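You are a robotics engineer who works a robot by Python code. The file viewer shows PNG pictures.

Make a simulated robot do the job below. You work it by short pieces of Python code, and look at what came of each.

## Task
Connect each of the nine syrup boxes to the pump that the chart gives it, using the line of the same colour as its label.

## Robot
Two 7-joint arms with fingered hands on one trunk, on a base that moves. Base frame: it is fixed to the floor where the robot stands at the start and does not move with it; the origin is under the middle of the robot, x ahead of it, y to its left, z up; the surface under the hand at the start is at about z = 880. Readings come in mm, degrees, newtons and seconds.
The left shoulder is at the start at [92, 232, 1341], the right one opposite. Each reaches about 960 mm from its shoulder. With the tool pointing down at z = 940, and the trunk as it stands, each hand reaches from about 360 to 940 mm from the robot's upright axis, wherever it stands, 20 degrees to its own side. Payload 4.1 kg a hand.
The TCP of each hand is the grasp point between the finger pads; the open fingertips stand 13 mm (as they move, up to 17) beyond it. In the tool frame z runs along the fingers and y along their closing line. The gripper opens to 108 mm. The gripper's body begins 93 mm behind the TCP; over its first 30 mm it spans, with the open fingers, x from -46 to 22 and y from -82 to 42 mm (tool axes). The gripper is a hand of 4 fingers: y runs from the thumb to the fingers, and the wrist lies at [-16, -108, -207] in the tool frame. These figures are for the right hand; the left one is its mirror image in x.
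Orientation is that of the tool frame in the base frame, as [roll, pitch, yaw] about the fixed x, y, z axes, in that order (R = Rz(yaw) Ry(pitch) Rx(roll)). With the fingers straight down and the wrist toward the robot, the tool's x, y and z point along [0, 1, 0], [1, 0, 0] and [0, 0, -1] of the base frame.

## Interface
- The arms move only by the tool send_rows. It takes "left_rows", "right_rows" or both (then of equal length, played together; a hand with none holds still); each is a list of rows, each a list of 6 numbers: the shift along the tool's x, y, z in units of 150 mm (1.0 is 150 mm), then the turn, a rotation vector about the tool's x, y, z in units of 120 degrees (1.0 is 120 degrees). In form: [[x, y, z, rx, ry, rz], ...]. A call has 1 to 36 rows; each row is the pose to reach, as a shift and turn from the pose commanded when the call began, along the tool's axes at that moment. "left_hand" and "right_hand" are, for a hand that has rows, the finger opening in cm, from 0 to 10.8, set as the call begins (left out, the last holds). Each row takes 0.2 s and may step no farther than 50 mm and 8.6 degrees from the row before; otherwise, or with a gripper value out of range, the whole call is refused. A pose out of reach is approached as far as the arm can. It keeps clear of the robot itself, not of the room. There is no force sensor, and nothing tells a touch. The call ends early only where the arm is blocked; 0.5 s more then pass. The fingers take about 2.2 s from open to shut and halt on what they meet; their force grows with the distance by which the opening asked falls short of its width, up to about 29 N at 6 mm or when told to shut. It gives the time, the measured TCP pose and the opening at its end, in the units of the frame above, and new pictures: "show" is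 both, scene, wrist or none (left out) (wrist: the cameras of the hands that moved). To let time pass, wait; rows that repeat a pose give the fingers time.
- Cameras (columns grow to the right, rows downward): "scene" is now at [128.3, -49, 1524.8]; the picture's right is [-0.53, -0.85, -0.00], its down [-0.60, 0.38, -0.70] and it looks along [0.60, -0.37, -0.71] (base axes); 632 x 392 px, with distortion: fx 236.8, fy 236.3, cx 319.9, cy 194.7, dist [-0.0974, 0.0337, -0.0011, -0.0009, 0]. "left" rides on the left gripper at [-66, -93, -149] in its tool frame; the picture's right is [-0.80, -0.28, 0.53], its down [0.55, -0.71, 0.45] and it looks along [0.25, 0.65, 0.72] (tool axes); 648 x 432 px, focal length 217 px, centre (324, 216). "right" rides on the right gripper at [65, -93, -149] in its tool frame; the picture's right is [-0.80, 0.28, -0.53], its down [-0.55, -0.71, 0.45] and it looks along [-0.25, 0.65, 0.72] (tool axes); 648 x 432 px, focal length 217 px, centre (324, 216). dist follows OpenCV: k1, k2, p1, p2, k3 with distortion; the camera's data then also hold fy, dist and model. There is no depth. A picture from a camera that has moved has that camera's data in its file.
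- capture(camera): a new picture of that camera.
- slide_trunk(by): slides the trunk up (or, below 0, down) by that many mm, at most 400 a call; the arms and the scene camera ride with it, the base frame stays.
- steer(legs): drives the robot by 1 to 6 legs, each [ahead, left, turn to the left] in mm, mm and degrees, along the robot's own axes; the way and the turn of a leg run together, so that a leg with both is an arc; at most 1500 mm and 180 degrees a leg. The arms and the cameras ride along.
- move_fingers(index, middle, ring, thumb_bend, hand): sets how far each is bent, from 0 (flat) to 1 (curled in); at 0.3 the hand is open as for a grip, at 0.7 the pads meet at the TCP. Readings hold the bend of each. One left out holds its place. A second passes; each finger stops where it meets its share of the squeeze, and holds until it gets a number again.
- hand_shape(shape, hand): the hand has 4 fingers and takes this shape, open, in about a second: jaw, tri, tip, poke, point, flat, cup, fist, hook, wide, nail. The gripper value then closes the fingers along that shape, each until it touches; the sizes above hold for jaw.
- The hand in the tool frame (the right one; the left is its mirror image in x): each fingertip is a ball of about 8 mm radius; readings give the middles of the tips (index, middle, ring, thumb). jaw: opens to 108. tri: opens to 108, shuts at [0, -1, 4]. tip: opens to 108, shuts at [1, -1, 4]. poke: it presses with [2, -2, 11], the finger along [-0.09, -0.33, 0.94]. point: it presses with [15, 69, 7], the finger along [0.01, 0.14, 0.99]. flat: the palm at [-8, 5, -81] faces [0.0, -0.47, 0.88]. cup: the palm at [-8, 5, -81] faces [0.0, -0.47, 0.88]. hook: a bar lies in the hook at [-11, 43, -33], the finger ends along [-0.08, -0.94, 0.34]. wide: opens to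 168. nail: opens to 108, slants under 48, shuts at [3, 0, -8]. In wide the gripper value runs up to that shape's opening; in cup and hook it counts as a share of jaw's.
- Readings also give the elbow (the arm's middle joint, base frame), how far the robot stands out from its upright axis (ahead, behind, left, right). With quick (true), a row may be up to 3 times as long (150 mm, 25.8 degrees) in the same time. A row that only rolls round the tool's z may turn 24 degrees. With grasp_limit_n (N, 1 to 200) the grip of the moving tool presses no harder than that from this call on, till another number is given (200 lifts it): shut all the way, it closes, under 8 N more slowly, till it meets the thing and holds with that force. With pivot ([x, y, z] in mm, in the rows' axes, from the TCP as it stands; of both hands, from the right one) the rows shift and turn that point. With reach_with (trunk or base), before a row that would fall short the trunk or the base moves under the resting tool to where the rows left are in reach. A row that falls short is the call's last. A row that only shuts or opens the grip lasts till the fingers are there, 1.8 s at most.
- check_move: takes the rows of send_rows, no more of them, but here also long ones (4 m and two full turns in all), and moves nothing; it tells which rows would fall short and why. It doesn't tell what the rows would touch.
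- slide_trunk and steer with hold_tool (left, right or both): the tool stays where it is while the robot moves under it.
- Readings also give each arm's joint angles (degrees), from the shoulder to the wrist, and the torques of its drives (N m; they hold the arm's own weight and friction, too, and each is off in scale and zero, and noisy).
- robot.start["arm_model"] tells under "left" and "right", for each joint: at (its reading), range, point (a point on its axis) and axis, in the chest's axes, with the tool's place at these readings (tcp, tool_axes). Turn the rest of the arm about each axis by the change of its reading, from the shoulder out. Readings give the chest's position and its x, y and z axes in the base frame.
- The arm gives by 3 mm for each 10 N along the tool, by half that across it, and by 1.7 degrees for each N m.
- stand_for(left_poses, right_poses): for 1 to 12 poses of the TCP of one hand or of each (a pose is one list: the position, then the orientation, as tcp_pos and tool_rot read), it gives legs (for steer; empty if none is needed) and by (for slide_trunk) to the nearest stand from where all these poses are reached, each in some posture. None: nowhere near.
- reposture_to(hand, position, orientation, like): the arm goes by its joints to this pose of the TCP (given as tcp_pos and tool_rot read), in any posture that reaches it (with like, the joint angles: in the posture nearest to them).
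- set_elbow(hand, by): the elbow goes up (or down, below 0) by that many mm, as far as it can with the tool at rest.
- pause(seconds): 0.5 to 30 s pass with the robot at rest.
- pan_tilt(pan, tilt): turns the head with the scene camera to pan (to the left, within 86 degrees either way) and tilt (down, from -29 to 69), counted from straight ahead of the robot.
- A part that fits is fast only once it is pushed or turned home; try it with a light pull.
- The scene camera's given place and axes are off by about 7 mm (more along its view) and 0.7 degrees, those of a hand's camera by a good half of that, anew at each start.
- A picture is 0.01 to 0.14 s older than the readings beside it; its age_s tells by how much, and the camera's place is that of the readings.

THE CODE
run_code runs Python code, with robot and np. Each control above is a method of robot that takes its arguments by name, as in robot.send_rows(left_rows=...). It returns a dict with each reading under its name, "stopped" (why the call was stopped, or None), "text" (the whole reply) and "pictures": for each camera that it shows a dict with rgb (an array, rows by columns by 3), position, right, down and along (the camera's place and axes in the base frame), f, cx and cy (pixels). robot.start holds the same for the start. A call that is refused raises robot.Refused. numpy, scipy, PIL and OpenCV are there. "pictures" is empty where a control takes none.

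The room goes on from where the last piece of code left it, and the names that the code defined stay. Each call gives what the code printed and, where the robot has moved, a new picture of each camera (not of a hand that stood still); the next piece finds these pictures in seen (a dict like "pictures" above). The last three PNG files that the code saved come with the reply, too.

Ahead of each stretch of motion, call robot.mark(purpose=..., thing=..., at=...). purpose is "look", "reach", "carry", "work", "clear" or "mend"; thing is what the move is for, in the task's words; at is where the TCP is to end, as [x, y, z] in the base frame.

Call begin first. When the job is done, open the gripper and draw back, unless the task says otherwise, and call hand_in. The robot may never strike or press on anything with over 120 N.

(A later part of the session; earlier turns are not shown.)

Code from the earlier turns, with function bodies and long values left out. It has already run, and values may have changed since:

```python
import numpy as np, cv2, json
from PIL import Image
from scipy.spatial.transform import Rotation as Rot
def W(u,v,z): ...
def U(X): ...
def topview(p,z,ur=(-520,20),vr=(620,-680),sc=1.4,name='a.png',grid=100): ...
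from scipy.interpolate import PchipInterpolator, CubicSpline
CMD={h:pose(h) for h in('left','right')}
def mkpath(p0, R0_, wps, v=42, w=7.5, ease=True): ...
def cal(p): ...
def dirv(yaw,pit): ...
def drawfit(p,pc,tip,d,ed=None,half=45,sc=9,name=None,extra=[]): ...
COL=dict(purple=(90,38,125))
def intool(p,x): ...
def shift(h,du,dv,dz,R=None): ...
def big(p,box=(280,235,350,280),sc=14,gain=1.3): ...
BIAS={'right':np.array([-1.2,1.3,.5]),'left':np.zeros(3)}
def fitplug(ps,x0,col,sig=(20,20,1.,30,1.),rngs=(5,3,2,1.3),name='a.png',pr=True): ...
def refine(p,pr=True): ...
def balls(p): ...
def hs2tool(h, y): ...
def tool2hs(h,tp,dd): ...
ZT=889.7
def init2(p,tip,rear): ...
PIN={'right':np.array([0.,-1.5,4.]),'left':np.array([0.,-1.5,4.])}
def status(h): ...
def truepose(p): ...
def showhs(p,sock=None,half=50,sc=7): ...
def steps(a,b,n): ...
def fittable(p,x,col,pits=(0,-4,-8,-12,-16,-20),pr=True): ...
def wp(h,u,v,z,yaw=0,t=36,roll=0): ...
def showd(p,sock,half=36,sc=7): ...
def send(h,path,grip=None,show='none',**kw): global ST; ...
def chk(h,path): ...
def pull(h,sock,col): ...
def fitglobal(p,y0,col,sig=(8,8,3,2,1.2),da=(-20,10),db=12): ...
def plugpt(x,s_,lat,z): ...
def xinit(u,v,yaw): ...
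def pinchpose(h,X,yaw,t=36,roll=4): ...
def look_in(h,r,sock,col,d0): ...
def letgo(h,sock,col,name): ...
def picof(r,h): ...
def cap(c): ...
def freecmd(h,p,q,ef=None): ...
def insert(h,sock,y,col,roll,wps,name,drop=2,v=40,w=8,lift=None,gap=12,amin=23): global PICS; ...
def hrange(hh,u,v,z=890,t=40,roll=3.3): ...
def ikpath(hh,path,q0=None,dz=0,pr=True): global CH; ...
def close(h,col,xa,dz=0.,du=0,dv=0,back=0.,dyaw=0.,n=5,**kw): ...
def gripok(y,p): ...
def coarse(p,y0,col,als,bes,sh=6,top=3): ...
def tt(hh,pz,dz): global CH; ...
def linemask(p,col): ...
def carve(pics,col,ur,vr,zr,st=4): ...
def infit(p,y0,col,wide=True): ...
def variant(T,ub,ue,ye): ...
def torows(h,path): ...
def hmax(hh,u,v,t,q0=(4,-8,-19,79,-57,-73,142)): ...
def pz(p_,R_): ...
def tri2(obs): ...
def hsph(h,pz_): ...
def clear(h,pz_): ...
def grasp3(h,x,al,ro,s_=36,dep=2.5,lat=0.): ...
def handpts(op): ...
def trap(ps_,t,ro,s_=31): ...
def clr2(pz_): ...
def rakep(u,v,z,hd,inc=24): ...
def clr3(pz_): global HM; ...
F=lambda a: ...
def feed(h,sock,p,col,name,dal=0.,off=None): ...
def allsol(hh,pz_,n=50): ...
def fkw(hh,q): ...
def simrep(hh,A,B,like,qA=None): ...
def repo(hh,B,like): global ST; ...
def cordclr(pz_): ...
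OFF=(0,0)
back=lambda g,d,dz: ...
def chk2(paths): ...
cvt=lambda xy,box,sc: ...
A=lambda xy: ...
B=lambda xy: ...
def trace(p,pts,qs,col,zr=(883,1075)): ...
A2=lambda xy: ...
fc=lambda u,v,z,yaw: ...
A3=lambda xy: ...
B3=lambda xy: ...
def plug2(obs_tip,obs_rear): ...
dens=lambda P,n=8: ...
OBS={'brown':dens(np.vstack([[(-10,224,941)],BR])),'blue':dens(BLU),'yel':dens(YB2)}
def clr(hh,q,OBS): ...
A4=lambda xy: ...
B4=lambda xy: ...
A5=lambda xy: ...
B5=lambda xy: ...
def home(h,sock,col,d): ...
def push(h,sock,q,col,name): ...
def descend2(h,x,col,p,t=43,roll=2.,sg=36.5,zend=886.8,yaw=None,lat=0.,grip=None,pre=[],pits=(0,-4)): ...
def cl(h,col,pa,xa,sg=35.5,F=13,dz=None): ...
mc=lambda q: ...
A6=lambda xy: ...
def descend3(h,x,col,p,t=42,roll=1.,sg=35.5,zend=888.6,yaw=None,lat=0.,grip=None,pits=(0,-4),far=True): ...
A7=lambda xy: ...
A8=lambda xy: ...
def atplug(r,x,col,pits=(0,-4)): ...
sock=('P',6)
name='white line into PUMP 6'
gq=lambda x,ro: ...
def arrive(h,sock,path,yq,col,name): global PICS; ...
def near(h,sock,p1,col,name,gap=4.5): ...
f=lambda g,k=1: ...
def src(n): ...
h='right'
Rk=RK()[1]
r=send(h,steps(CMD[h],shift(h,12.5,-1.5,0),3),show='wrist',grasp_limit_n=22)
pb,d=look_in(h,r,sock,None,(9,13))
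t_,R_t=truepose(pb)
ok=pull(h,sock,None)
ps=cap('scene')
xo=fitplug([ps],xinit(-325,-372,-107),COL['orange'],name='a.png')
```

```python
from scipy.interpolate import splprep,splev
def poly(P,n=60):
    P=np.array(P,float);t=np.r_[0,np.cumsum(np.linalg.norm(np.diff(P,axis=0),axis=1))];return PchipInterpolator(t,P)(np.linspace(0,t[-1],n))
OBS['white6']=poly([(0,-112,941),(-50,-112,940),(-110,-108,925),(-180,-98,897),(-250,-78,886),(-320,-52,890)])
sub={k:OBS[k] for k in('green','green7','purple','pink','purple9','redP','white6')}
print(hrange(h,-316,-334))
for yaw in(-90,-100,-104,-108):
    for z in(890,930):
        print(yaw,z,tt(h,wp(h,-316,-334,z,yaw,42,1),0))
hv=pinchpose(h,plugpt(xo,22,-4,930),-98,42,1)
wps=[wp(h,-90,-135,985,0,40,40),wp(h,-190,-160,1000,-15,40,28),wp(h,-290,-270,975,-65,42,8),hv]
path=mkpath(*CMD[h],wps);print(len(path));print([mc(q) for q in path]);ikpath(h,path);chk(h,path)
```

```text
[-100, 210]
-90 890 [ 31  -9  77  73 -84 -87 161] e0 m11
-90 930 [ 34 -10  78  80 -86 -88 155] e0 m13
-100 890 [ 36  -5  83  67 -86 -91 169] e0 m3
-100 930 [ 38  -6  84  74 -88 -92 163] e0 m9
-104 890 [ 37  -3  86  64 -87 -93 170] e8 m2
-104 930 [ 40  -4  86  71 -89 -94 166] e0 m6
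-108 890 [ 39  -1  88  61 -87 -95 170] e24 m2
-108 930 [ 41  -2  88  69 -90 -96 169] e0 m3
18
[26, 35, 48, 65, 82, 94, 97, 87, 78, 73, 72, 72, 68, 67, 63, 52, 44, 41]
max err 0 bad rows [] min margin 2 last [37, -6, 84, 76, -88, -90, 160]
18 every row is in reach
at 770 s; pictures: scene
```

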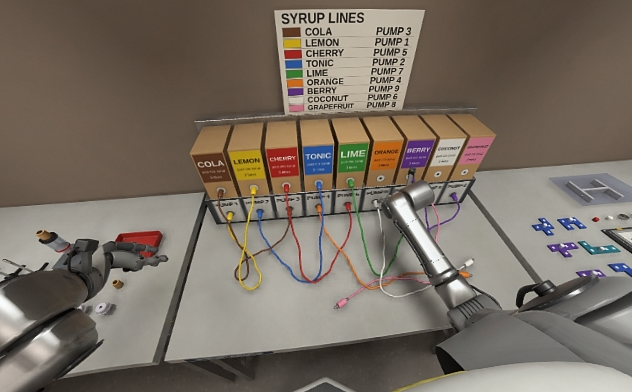

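```python
for yw in(-100,-104,-108): chk(h,path+[pinchpose(h,plugpt(xo,22,-4,900),yw,42,1),pinchpose(h,plugpt(xo,35,0,888.6),yw,42,1)])
col=COL['orange'];sock=('B',6);name='orange line into the ORANGE box'
robot.mark(purpose='reach',thing='orange line, free plug',at=list(map(float,pinchpose(h,plugpt(xo,35,0,889),-102,42,1)[0])))
r=send(h,path,grip=3.1,show='both');ph=picof(r,h);refine(ph);status(h)
xo=fitplug([ph],xo,col,name=None);xo=fittable(ph,xo,col,pits=(0,-4,-8,-12));print(xo)
Image.fromarray(drawfit(ph,cal(ph),W(*xo[:3]),dirv(*xo[3:]),half=70,sc=6,extra=balls(ph))).save('a.png')
topview(cal(ph),886,ur=(-420,-200),vr=(-150,-470),sc=4,name='b.png',grid=50)
ps=cap('scene');refine(ps);im=topview(cal(ps),886,ur=(-450,-100),vr=(150,-450),sc=2.4,name='c.png')
```

```text
20 every row is in reach
20 every row is in reach
20 right hand would fall short: row 20 (row 20: joint 7 at its end (1 is at the shoulder); short by 11.0 mm and 0.0 degrees; another posture of the arm reaches the last pose; with reach_with the robot looks for a place from which the rows are in reach)
r 18 rows err [ 0.  -0.1  2. ] open 30.4 q [  16    2   44   78  -56 -116  167]
sockets  v 0
pinch [-323.9 -346.3  932. ] [[0.5, 23.3, 3.9], [-9.5, -4.4, -52.0], [-27.0, -8.1, -60.7], [-2.0, -23.7, 2.7]] [8.55, 6.65, -1.26, 7.86, -0.87, -0.55, 0.07] t 774.1
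plug [-326.2 -365.3  889.7 -102.8    0.1] med 0.24 n 18
[(0, 12), (-4, 11), (-8, 10), (-12, 9)]
[-326.1 -365.2  889.7  -93.2   -0. ]
sockets B6 B8 B9 v [-0.02, -0.0, -0.02, 0.0, 0.0, 0.0]
at 774 s; pictures: scene, right, a.png, b.png, c.png
```

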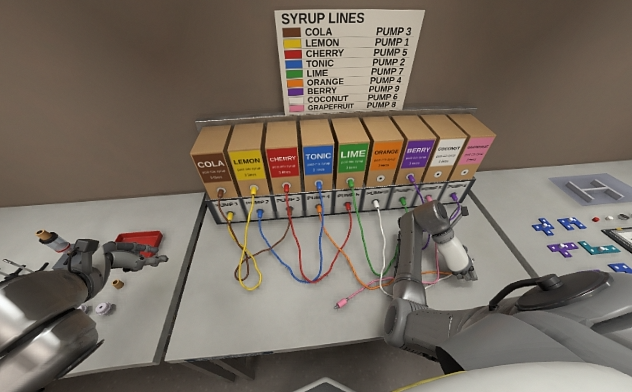

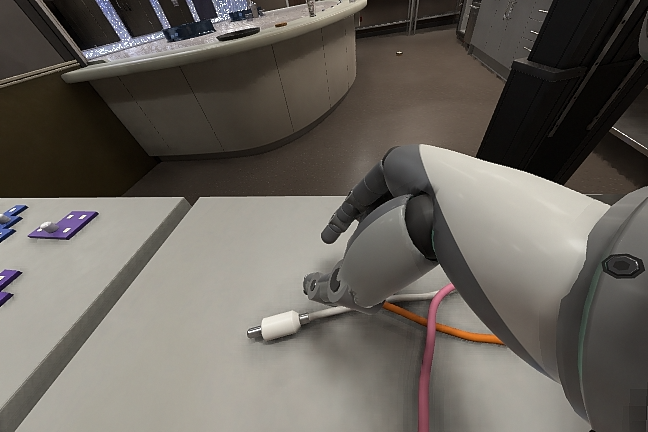

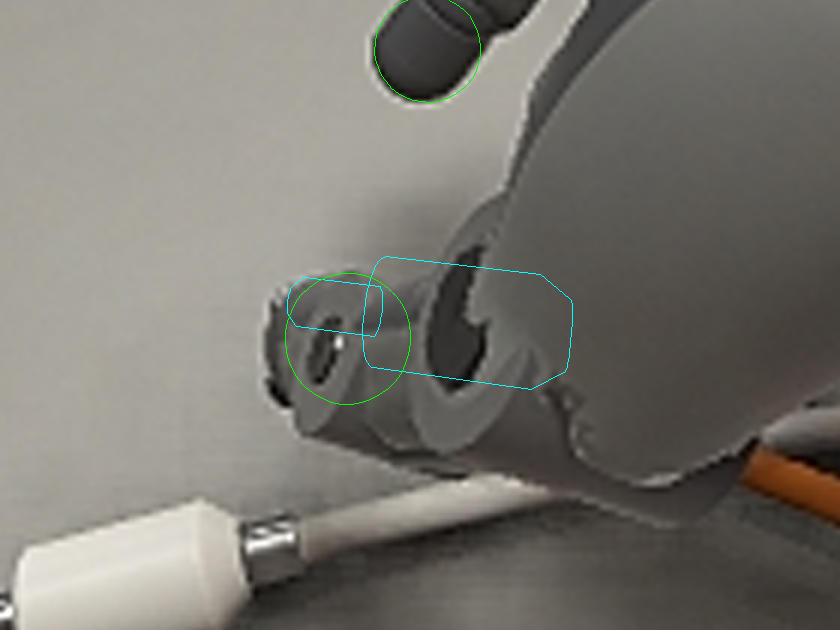

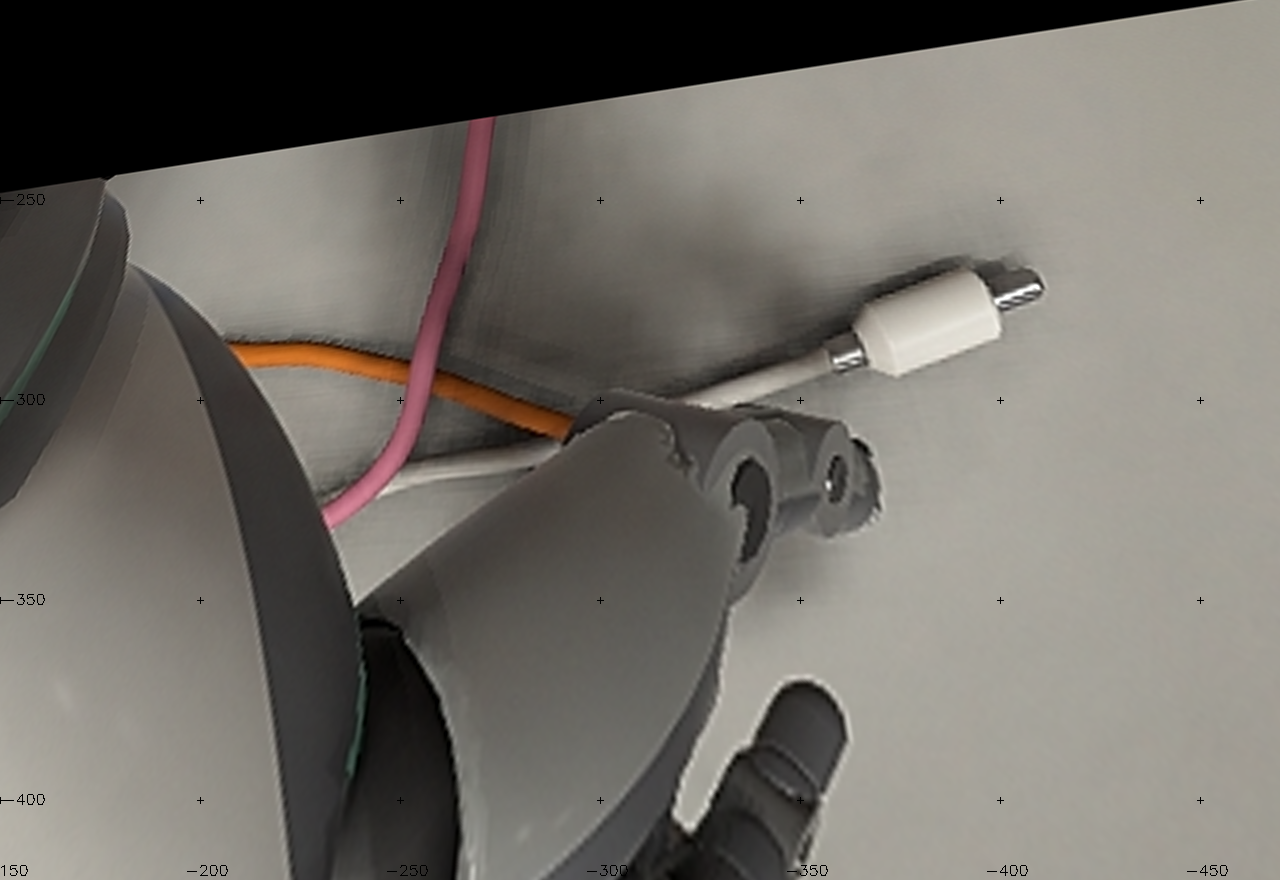

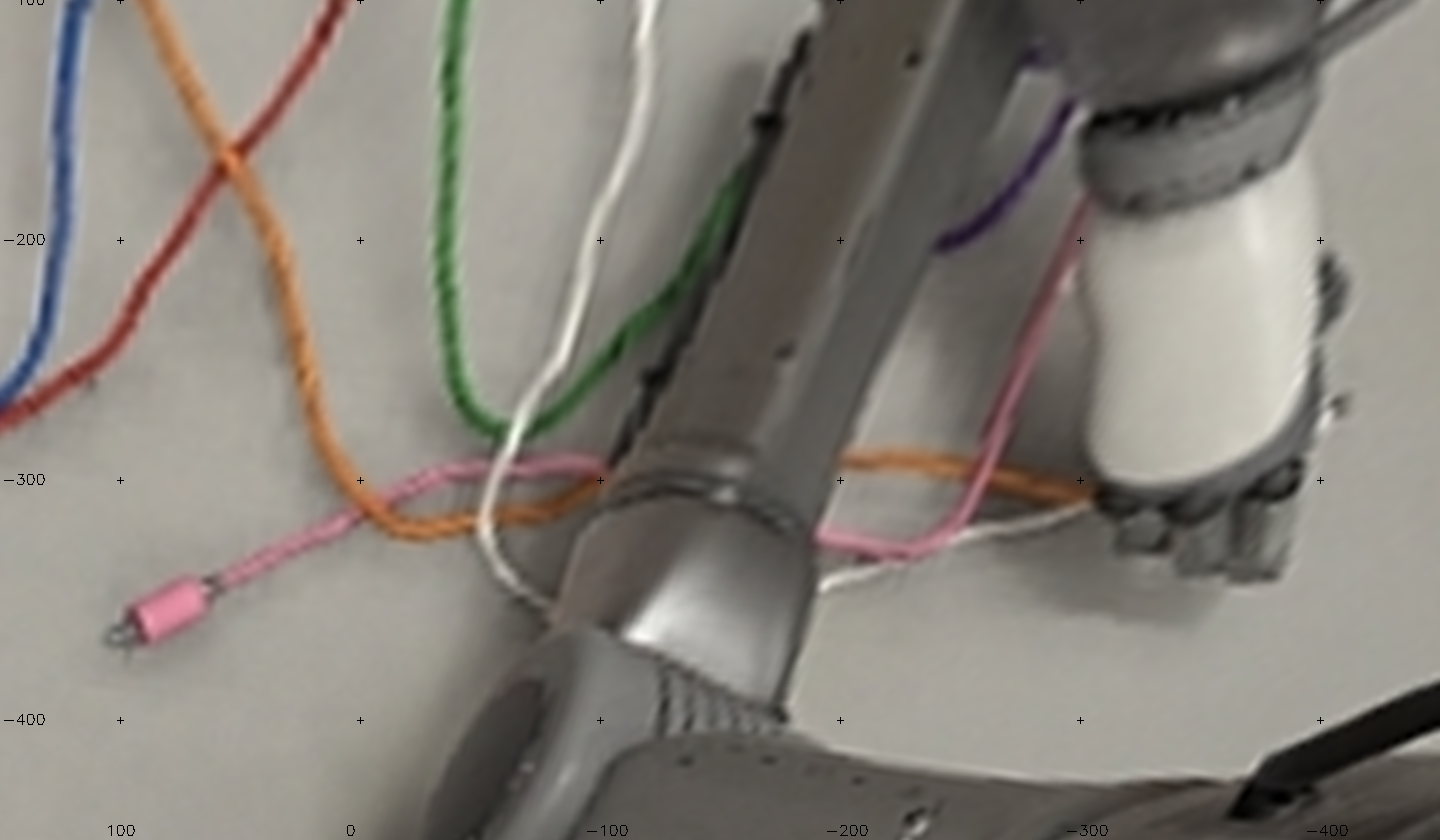

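```python
xo=np.array([-330,-367,ZT,-107.5,0.])
f=lambda s_,z,lat,yaw=-102,p=ph,x=xo:freecmd(h,p,pinchpose(h,plugpt(x,s_,lat,z),yaw,42,1),ef=[0,0,1.5])
path=[f(24,920,-3,-99),f(25,907,-2,-101),f(26,899,-2)]
chk(h,path+[f(28,889,-2),f(35.5,888.6,0)])
r=send(h,path,show='wrist');pa=picof(r,h);refine(pa,False);status(h)
xa=fitplug([pa],xo,col,sig=(20,20,.5,30,1),name=None);print(xa);xa=fittable(pa,xa,col,pits=(0,-4,-8,-12));print(xa,tool2hs(h,*intool(pa,xa)))
Image.fromarray(drawfit(pa,cal(pa),W(*xa[:3]),dirv(*xa[3:]),half=60,sc=7,extra=balls(pa))).save('a.png')
```

```text
5 every row is in reach
r 3 rows err [ 0.5 -0.3 -1. ] open 30.4 q [  21    1   54   70  -62 -110  172]
pinch [-324.5 -345.2  897.1] [[0.5, 23.3, 3.9], [-9.5, -4.4, -52.0], [-27.0, -8.1, -60.7], [-2.0, -23.7, 2.7]] [8.64, 8.01, -2.2, 7.19, -1.06, -0.7, 0.06] t 775.0
plug [-325.5 -367.6  889.7 -104.8   -0.4] med 0.1 n 69
[-325.5 -367.6  889.7 -104.8   -0.4]
[(0, 60), (-4, 59), (-8, 54), (-12, 38)]
[-325.5 -367.6  889.7 -104.6   -0. ] [42.2  2.6 25.  -6.4 -8.4]
at 775 s; pictures: scene, right, a.png
```

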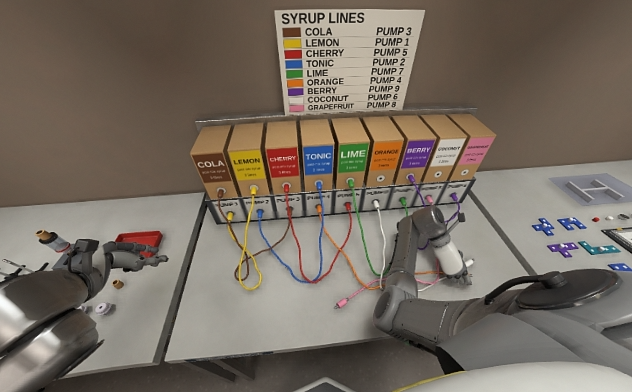

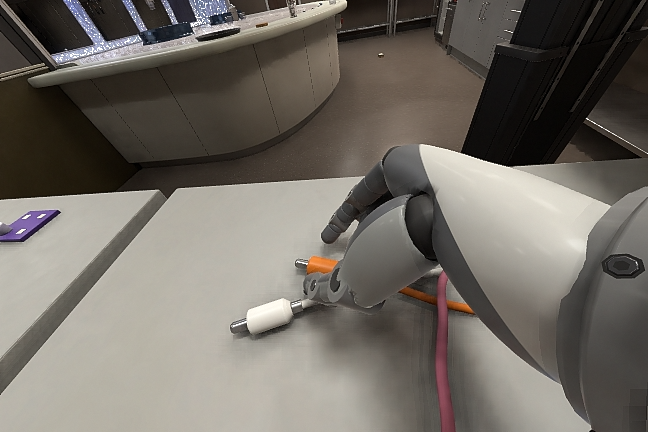

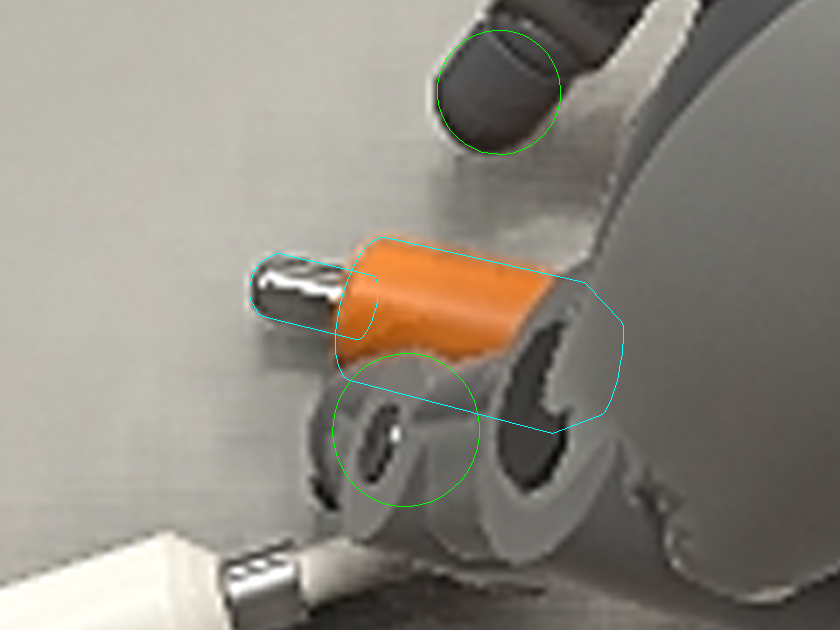

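```python
xo=xa.copy()
f=lambda s_,z,lat,yaw=-102,p=pa,x=xo:freecmd(h,p,pinchpose(h,plugpt(x,s_,lat,z),yaw,42,1),ef=[0.3,-.3,-.5])
path=[f(24,892.5,-4.5),f(25,889.2,-4),f(30,888.9,-1.5),f(35,888.8,0)]
if chk(h,path):
    r=send(h,path,show='wrist');status(h);pa,xa=atplug(r,xo,col)
```

```text
4 every row is in reach
r 4 rows err [ 0.5 -0.9  2.4] open 31.0 q [  25   -1   62   67  -68 -105  172]
pinch [-316.8 -337.2  890.8] [[0.5, 23.3, 3.9], [-9.5, -4.4, -52.0], [-27.0, -8.1, -60.7], [-1.1, -21.9, 3.3]] [9.21, 4.26, -3.03, 5.24, -0.1, -0.35, -0.17] t 776.2
[(0, 79), (-4, 77)]
plug [-325.1 -364.   889.7 -104.3   -0.1] in hand [42.2  2.3 30.6  0.  -1.7]
by size [43.8  3.9 29.2 -1.9  1.2]
at 776 s; pictures: scene, right, a.png
```

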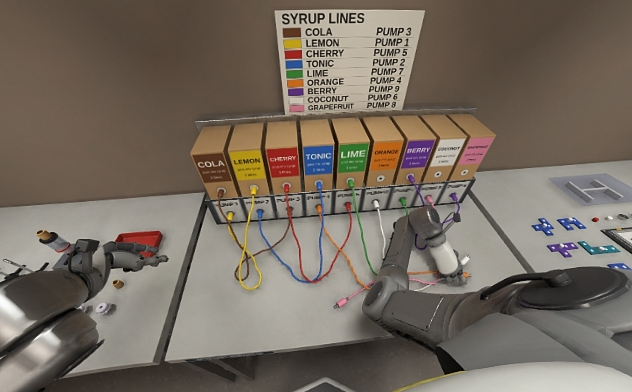

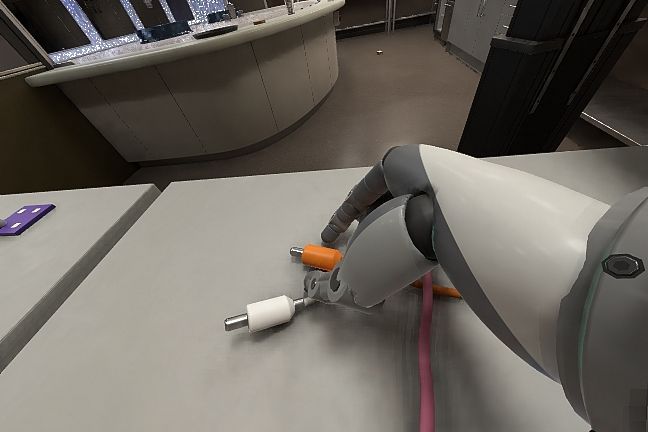

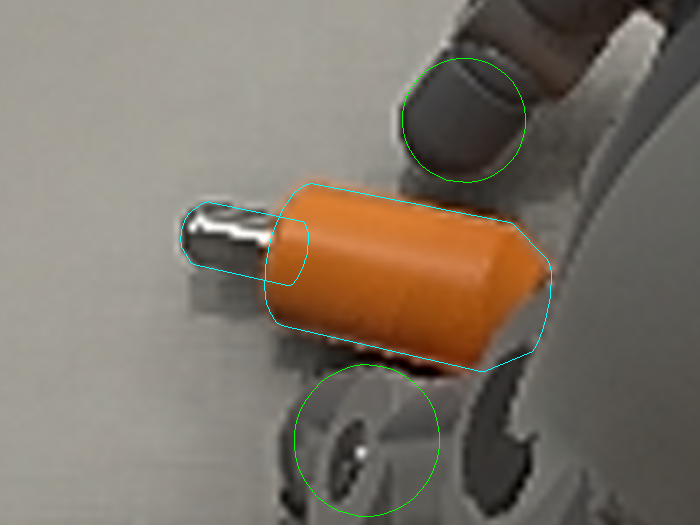

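```python
a=np.radians(xa[3]);fw=np.array([np.cos(a),np.sin(a)]);lf=np.array([-np.sin(a),np.cos(a)])
d1=-lf*1.5;d2=-fw*3.5-lf*1.0
r=send(h,[shift(h,*d1,0.8),shift(h,*d1,0.6),shift(h,*d2,0.3)],grip=2.3,show='wrist');status(h);pa,xa=atplug(r,xa,col)
```

```text
r 3 rows err [ 1.1 -1.   0.8] open 19.7 q [  26   -2   63   67  -70 -104  172]
pinch [-316.3 -333.6  889.5] [[1.6, 13.3, 3.2], [-9.1, -4.4, -56.9], [-27.1, -6.7, -65.0], [-0.4, -14.0, 1.1]] [9.41, 5.62, -2.96, 7.62, -0.8, -0.67, -0.01] t 777.4
[(0, 70), (-4, 70)]
plug [-322.5 -360.6  889.7 -103.5   -0.1] in hand [42.1  1.4 29.5 -1.4  0.2]
by size [42.9  1.8 29.3 -1.6  0.5]
at 778 s; pictures: scene, right, a.png
```

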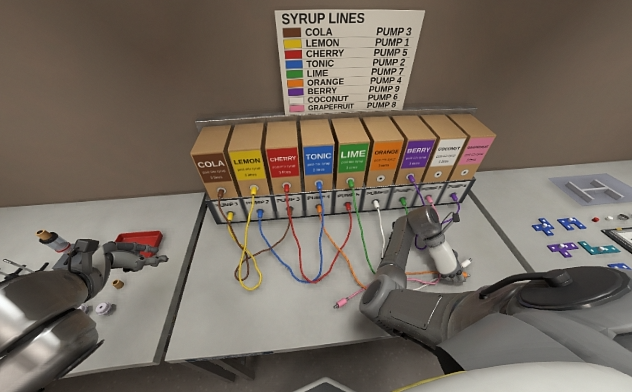

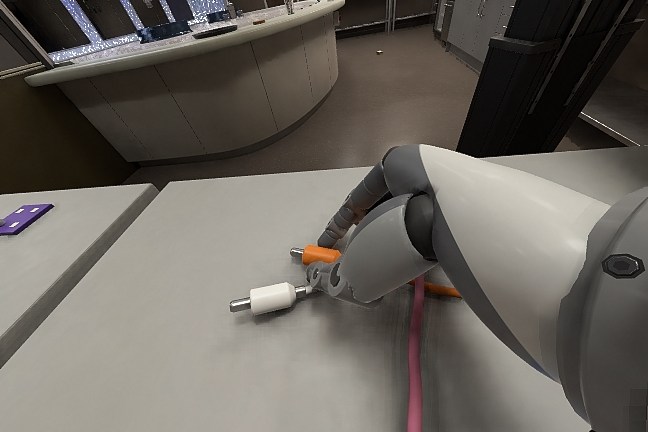

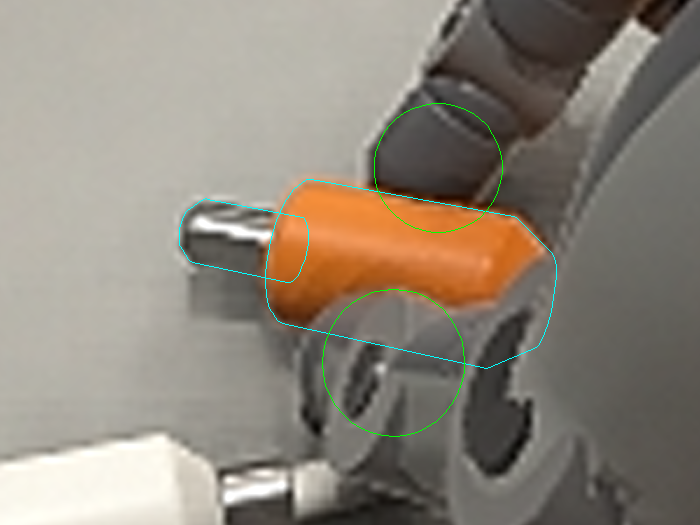

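```python
xw=init2(pa,(230,307),(296,293));xw=fitplug([pa],xw,None,name=None);xw=fittable(pa,xw,None,pits=(0,-4,-8));print(xw)
t_,R_t=truepose(pa);th=U(t_+R_t@pa['tips'][3]);ix=U(t_+R_t@pa['tips'][0]);print('thumb',th,'index',ix)
dw=dirv(xw[3],0)
for s_ in(50,60,70,80): print(s_,U(W(*xw[:3])-dw*s_))
print('orange axis',[U(plugpt(xa,s_,0,ZT)) for s_ in(29,43,55)])
Image.fromarray(big(pa,(220,230,400,335),8,1.5)).save('a.png')
```

```text
plug [-276.2 -395.2  890.1  -77.6    0.8] med 0.19 n 142
[(0, 77), (-4, 74), (-8, 81)]
[-277.2 -394.4  887.6  -80.8   -8. ]
thumb [-302.9 -332.4  891.7] index [-330.1 -329.5  890.9]
50 [-285.2 -345.   887.6]
60 [-286.8 -335.1  887.6]
70 [-288.4 -325.3  887.6]
80 [-290.  -315.4  887.6]
orange axis [array([-315.7, -332.4,  889.7]), array([-312.5, -318.8,  889.7]), array([-309.7, -307.1,  889.7])]
at 778 s; pictures: a.png
```

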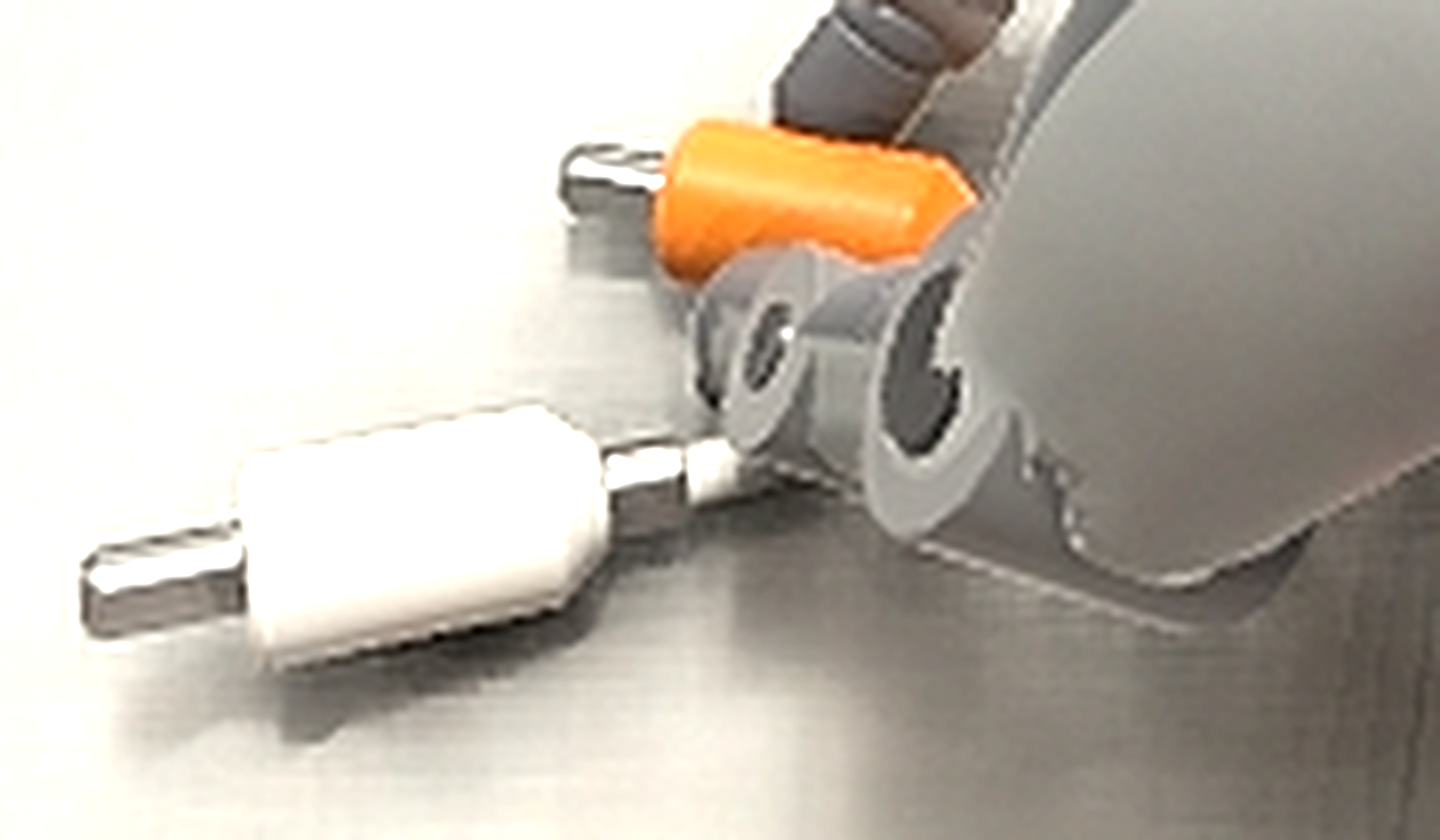

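```python
a=np.radians(xa[3]);fw=np.array([np.cos(a),np.sin(a)]);lf=np.array([-np.sin(a),np.cos(a)])
d2=-fw*4.8-lf*1.0
r=send(h,[shift(h,*(-lf*.5),0.5),shift(h,*(-lf*1),0.8),shift(h,*(d2*.6),0.3),shift(h,*d2,-.6)],grip=2.9,show='wrist');status(h);pa,xa=atplug(r,xa,col)
```

```text
r 4 rows err [-0.1 -2.1  3.6] open 27.9 q [  25   -2   62   68  -69 -105  172]
pinch [-317.4 -329.8  891.7] [[0.2, 22.2, 3.5], [-9.1, -4.0, -50.7], [-27.0, -6.7, -59.8], [-1.8, -24.7, 3.6]] [9.39, 4.44, -2.54, 6.21, -0.29, -0.62, -0.13] t 780.6
[(0, 87), (-4, 84)]
plug [-318.3 -362.3  889.7 -102.6   -0. ] in hand [42.3  0.5 33.3 -7.3 -2.5]
by size [43.1  0.9 33.2 -7.5 -2.2]
at 781 s; pictures: scene, right, a.png
```

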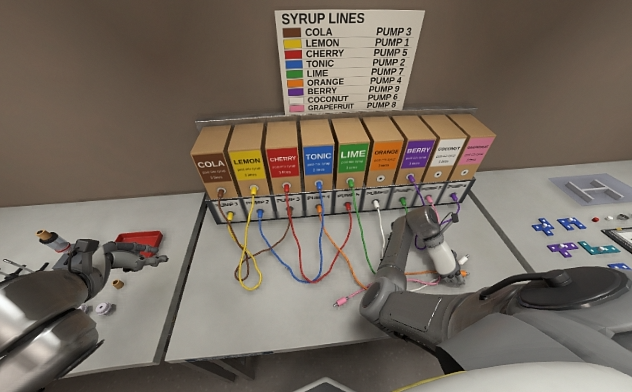

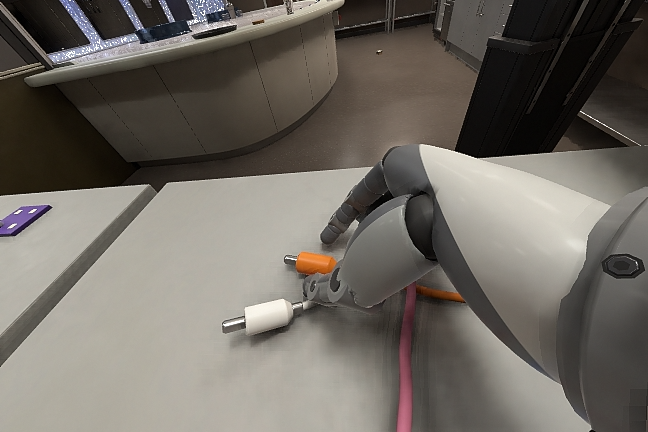

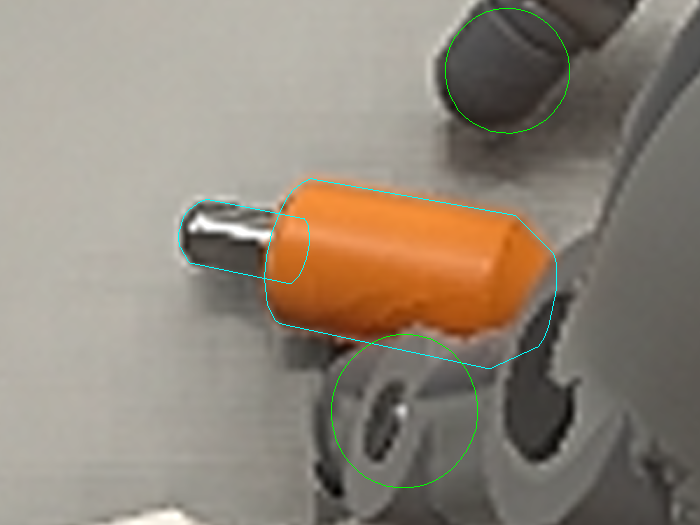

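```python
c=CMD[h];pc_=c[0]+c[1]@PIN[h];ax=dirv(xa[3],0)
R2=Rot.from_rotvec(ax*np.radians(5)).as_matrix()@c[1]
dd_=Rk@np.r_[lf*1.5-fw*1.0,0.2];q=(pc_+dd_-R2@PIN[h],R2)
if chk(h,[q]):
    r=send(h,[q]*5,grip=0,show='wrist',grasp_limit_n=13);status(h)
    Rb=picof(r,h);refine(Rb,False);y0=np.array([42,0,34,Rb['tips'][[0,3],1].mean()-.5,0.])
    y=fitglobal(Rb,y0,col,sig=(3,8,4,1.2,1.),da=(0,0));print(y,Rb['alts'],'hrel',y[4]+Rb['tips'][[0,3],2].mean()*.8-3.2)
    Image.fromarray(showhs(Rb,half=40,sc=7)).save('b.png')
```

```text
1 every row is in reach
r 5 rows err [-1.3 -0.6  3.2] open 11.1 q [  27   -5   67   72  -70 -100  172]
pinch [-316.9 -327.7  891.4] [[1.0, 12.7, 3.5], [-9.0, -4.2, -58.3], [-27.4, -6.7, -65.5], [0.8, -15.4, 2.9]] [8.98, 5.02, -2.83, 6.13, -0.4, -0.37, -0.03] t 782.1
[43.8  3.4 31.  -1.  -1.2] [(56, 43.8)] hrel -1.8592972985812841
at 782 s; pictures: scene, right, b.png
```

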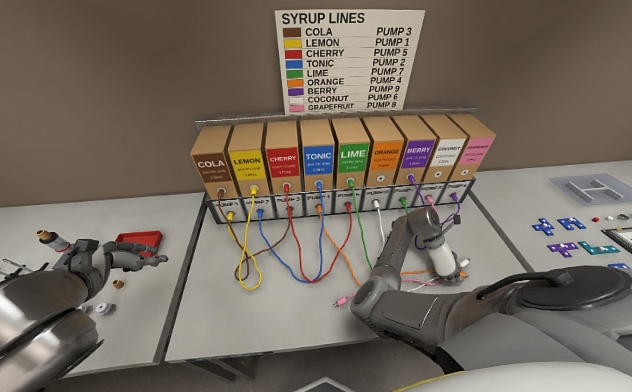

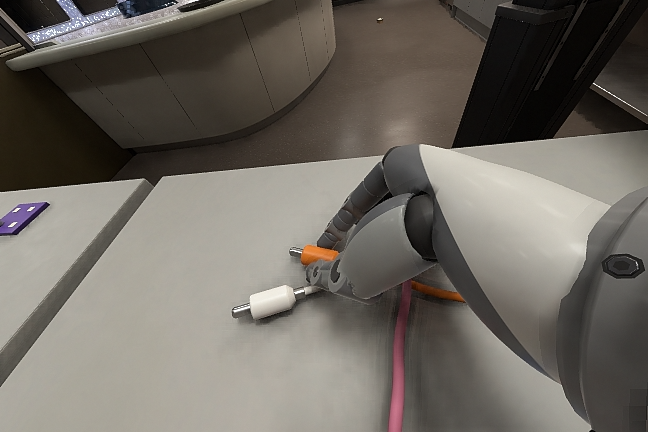

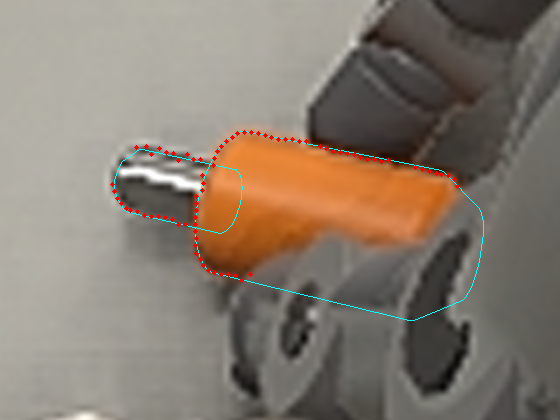

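```python
for uv in((-400,-312),(-400,-340),(-380,-330)):
    print(uv,[ (yaw,tt(h,wp(h,*uv,890,yaw,42,1),0)) for yaw in(-95,-102,-108)])
wps=[wp(h,-322,-329,900,-101,42,4),wp(h,-360,-326,903,-100,42,1),wp(h,-400,-316,897,-100,42,1),wp(h,-403,-315,891.5,-100,42,1)]
path=mkpath(*CMD[h],wps,v=22);print(len(path));chk(h,path+[wp(h,-403,-312,888,-100,42,1)])
```

```text
(-400, -312) [(-95, '[ 29 -17  82  86 -83 -85 159] e0 m6'), (-102, '[ 33 -14  87  82 -85 -88 163] e0 m9'), (-108, '[ 36 -11  91  79 -86 -90 167] e0 m5')]
(-400, -340) [(-95, '[ 29 -13  84  84 -82 -84 158] e0 m10'), (-102, '[ 32 -10  88  80 -84 -87 162] e0 m10'), (-108, '[ 35  -7  92  77 -86 -89 166] e0 m6')]
(-380, -330) [(-95, '[ 30 -13  82  81 -83 -85 160] e0 m10'), (-102, '[ 33 -10  87  78 -85 -88 164] e0 m8'), (-108, '[ 36  -7  91  74 -86 -91 168] e0 m4')]
7
8 every row is in reach
at 782 s; pictures: scene
```

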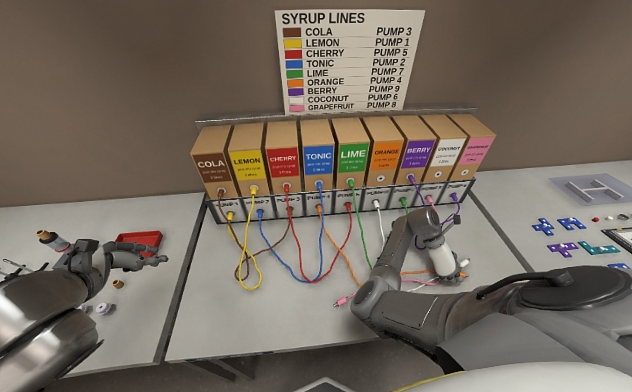

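```python
robot.mark(purpose='carry',thing=name,at=list(map(float,path[-1][0])))
r=send(h,path,show='both');status(h)
Rb=picof(r,h);refine(Rb,False);y=infit(Rb,y,col);print(y,Rb['alts'],'hrel',y[4]+Rb['tips'][[0,3],2].mean()*.8-3.2)
Image.fromarray(showhs(Rb,half=40,sc=7)).save('b.png')
topview(cal(Rb),886,ur=(-460,-220),vr=(-150,-470),sc=3.5,name='a.png',grid=50)
ps=cap('scene');refine(ps,False);im=topview(cal(ps),886,ur=(-470,-100),vr=(150,-450),sc=2.2,name='c.png')
```

```text
r 7 rows err [ 1.6 -1.1  2. ] open 12.3 q [   8   -6   44   86  -56 -113  170]
pinch [-401.4 -316.1  893.5] [[1.0, 12.7, 3.5], [-9.4, -1.5, -63.6], [-28.3, -4.0, -70.7], [0.8, -15.4, 2.9]] [5.53, 4.86, -1.88, 8.02, -1.01, -0.63, 0.06] t 784.1
[42.5  4.  30.4 -1.8 -1.6] [(73, 42.5)] hrel -2.289303748163443
at 786 s; pictures: scene, right, b.png, a.png, c.png
```

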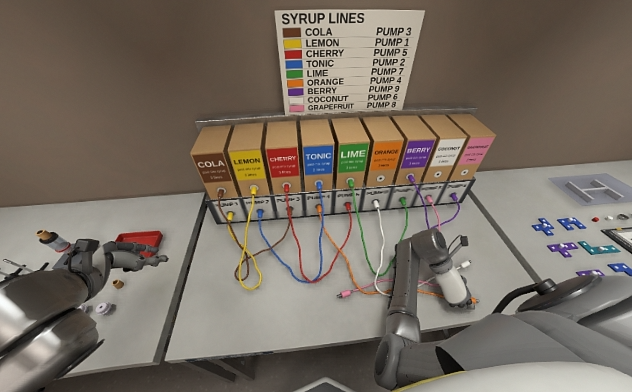

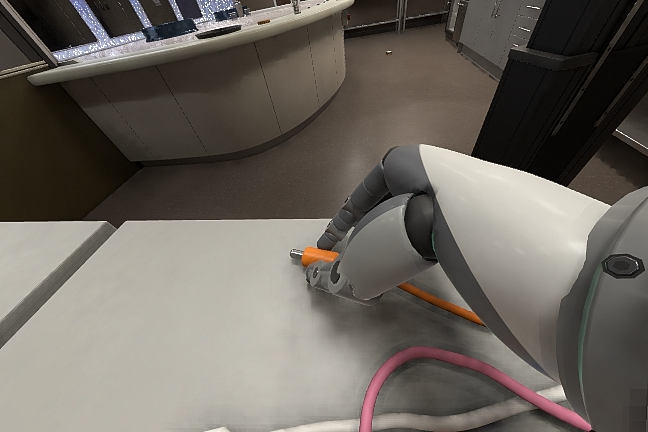

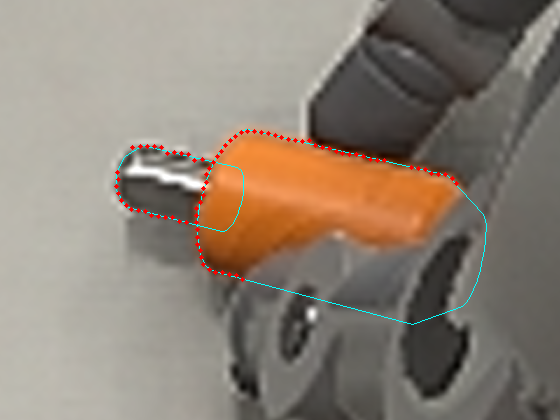

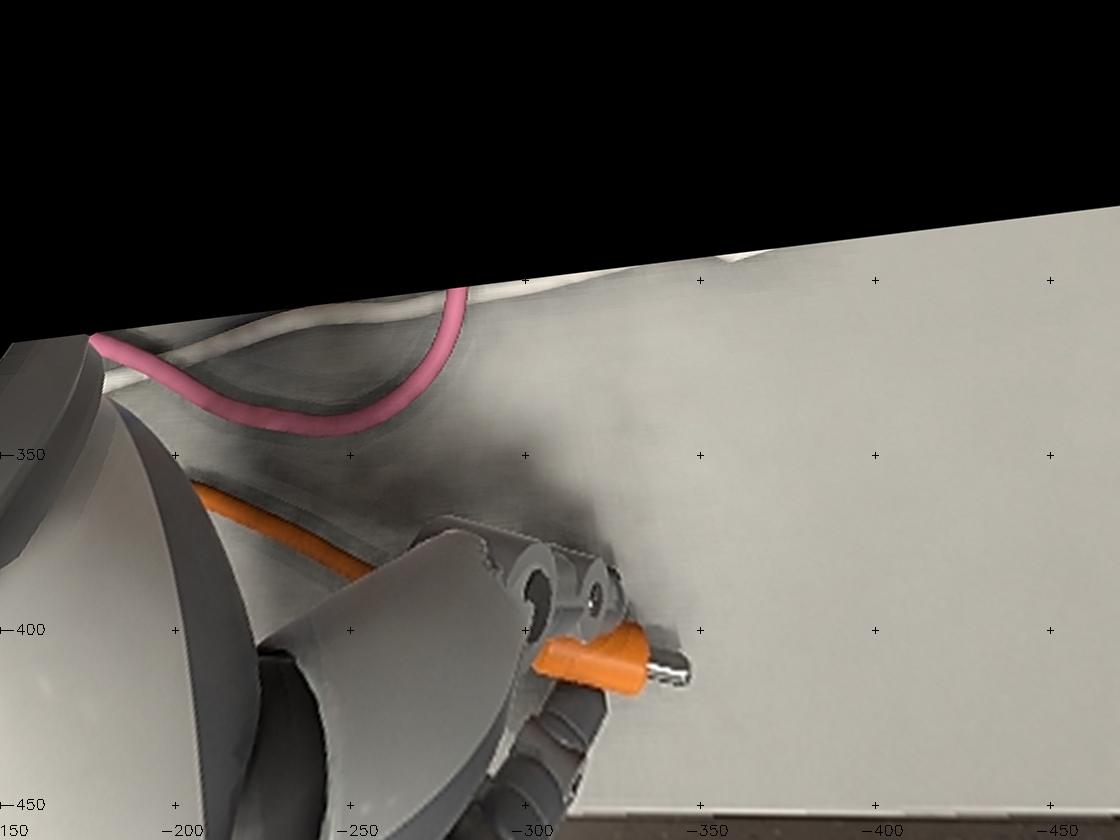

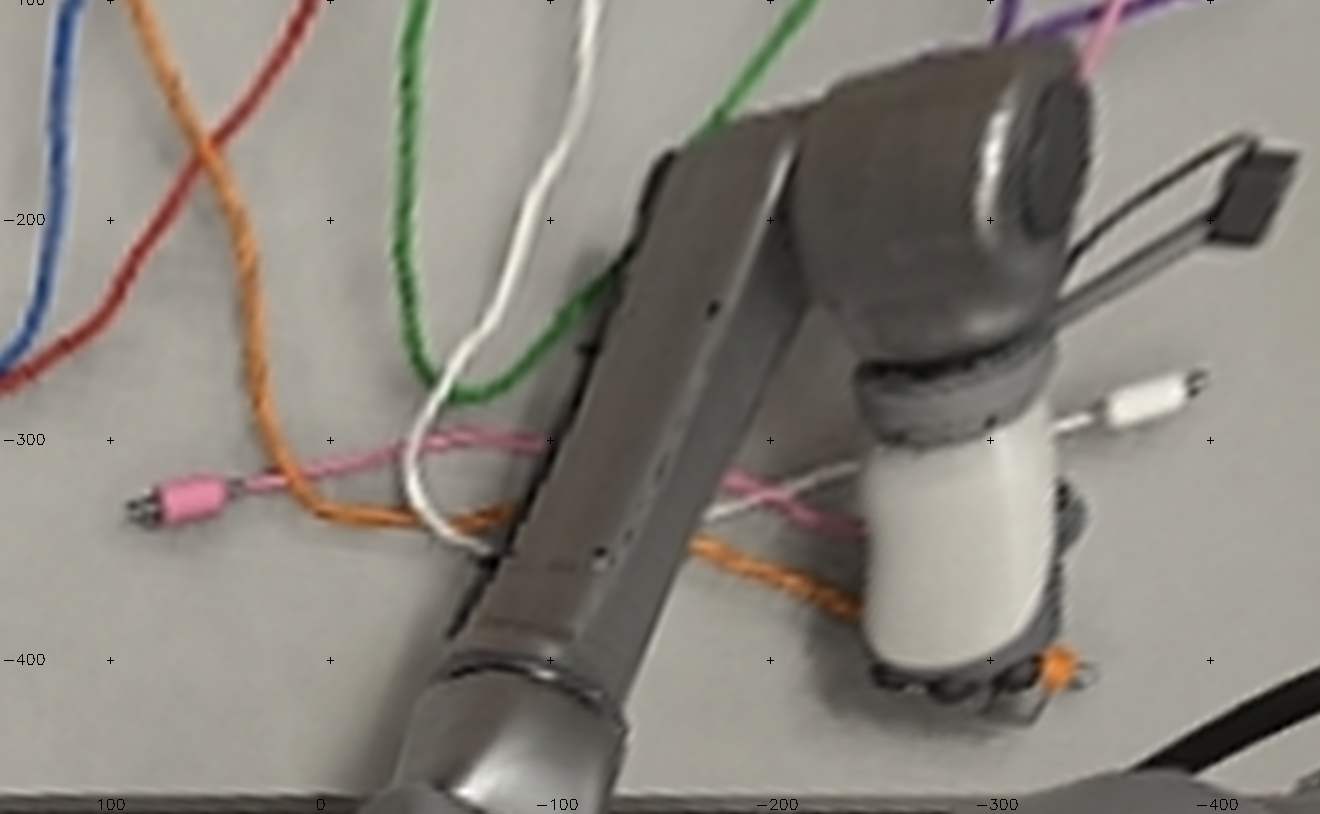

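```python
t_,R_t=truepose(Rb);tp,dd=hs2tool(h,y);Xp=U(t_+R_t@tp);dr=Rk.T@R_t@dd;xo=np.r_[Xp[:2],ZT,np.degrees(np.arctan2(dr[1],dr[0])),0];print(Xp,xo)
robot.mark(purpose='mend',thing='orange line: deeper pinch on its plug',at=list(map(float,CMD[h][0]-[0,0,4])))
f=lambda s_,z,lat=0,yaw=-102.5:freecmd(h,Rb,pinchpose(h,plugpt(xo,s_,lat,z),yaw,42,1),ef=[1,-.8,1.2])
r=send(h,[shift(h,0,0,-2.2)])
path=[CMD[h],f(31.5,890.2),f(35,888.7)]
if chk(h,path):
    r=send(h,path,grip=2.9,show='wrist');status(h);pa,xa=atplug(r,xo,col)
```

```text
[-408.5 -344.   890.8] [-408.5 -344.   889.7 -103.9    0. ]
r 1 rows err [-0.9 -1.3  2.6] open 12.3 q [   7   -6   43   86  -55 -114  171]
3 every row is in reach
r 3 rows err [-0.6 -0.3  2. ] open 29.7 q [   9   -6   46   84  -57 -114  172]
pinch [-401.5 -311.3  890.4] [[0.1, 22.0, 4.2], [-9.0, -4.0, -51.8], [-27.0, -7.7, -60.0], [-1.6, -22.4, 3.7]] [5.98, 3.67, -1.68, 6.55, -0.41, -0.46, -0.11] t 789.1
[(0, 34), (-4, 33)]
plug [-408.6 -344.7  889.7 -104.9    0. ] in hand [42.2  2.4 34.9 -3.2 -0.1]
by size [41.7  3.4 35.5 -2.  -2.3]
at 789 s; pictures: scene, right, a.png
```

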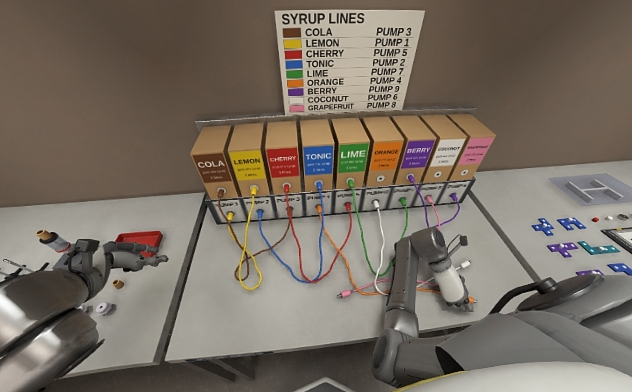

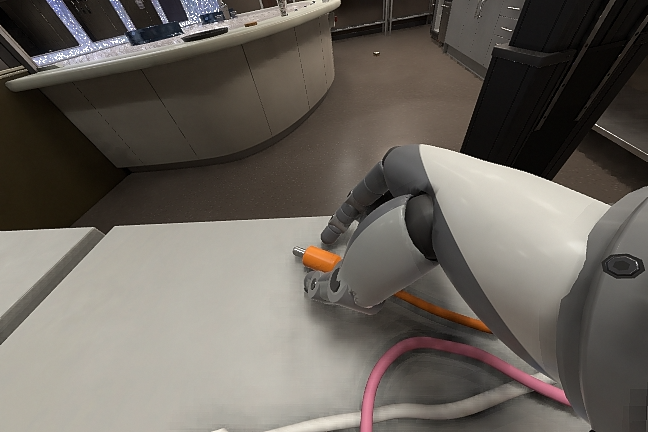

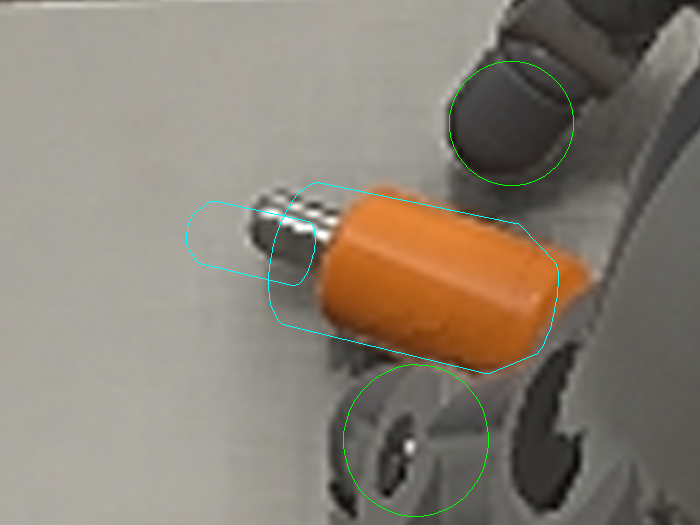

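```python
x0=init2(pa,(293,249.5),(339,267));xa=fitplug([pa],x0,col,sig=(20,20,.5,30,1),name=None);xa=fittable(pa,xa,col,pits=(0,-4,-8));pa['yy']=tool2hs(h,*intool(pa,xa));print(xa,pa['yy'])
Image.fromarray(drawfit(pa,cal(pa),W(*xa[:3]),dirv(*xa[3:]),half=50,sc=7,extra=balls(pa))).save('a.png')
for yw in(-104,-106,-108,-110,-113):
    print(yw,end=' ');chk(h,[freecmd(h,pa,pinchpose(h,plugpt(xa,35,0,888.7),yw,42,1),ef=[0,0,1.5])])
```

```text
plug [-410.2 -336.8  889.5 -113.4    0.1] med 0.17 n 99
[(0, 74), (-4, 61), (-8, 51)]
[-410.1 -336.7  889.7 -113.4    0. ] [42.  10.9 27.9 -3.8 -0.2]
-104 1 every row is in reach
-106 1 every row is in reach
-108 1 every row is in reach
-110 1 every row is in reach
-113 1 every row is in reach
at 789 s; pictures: scene, a.png
```

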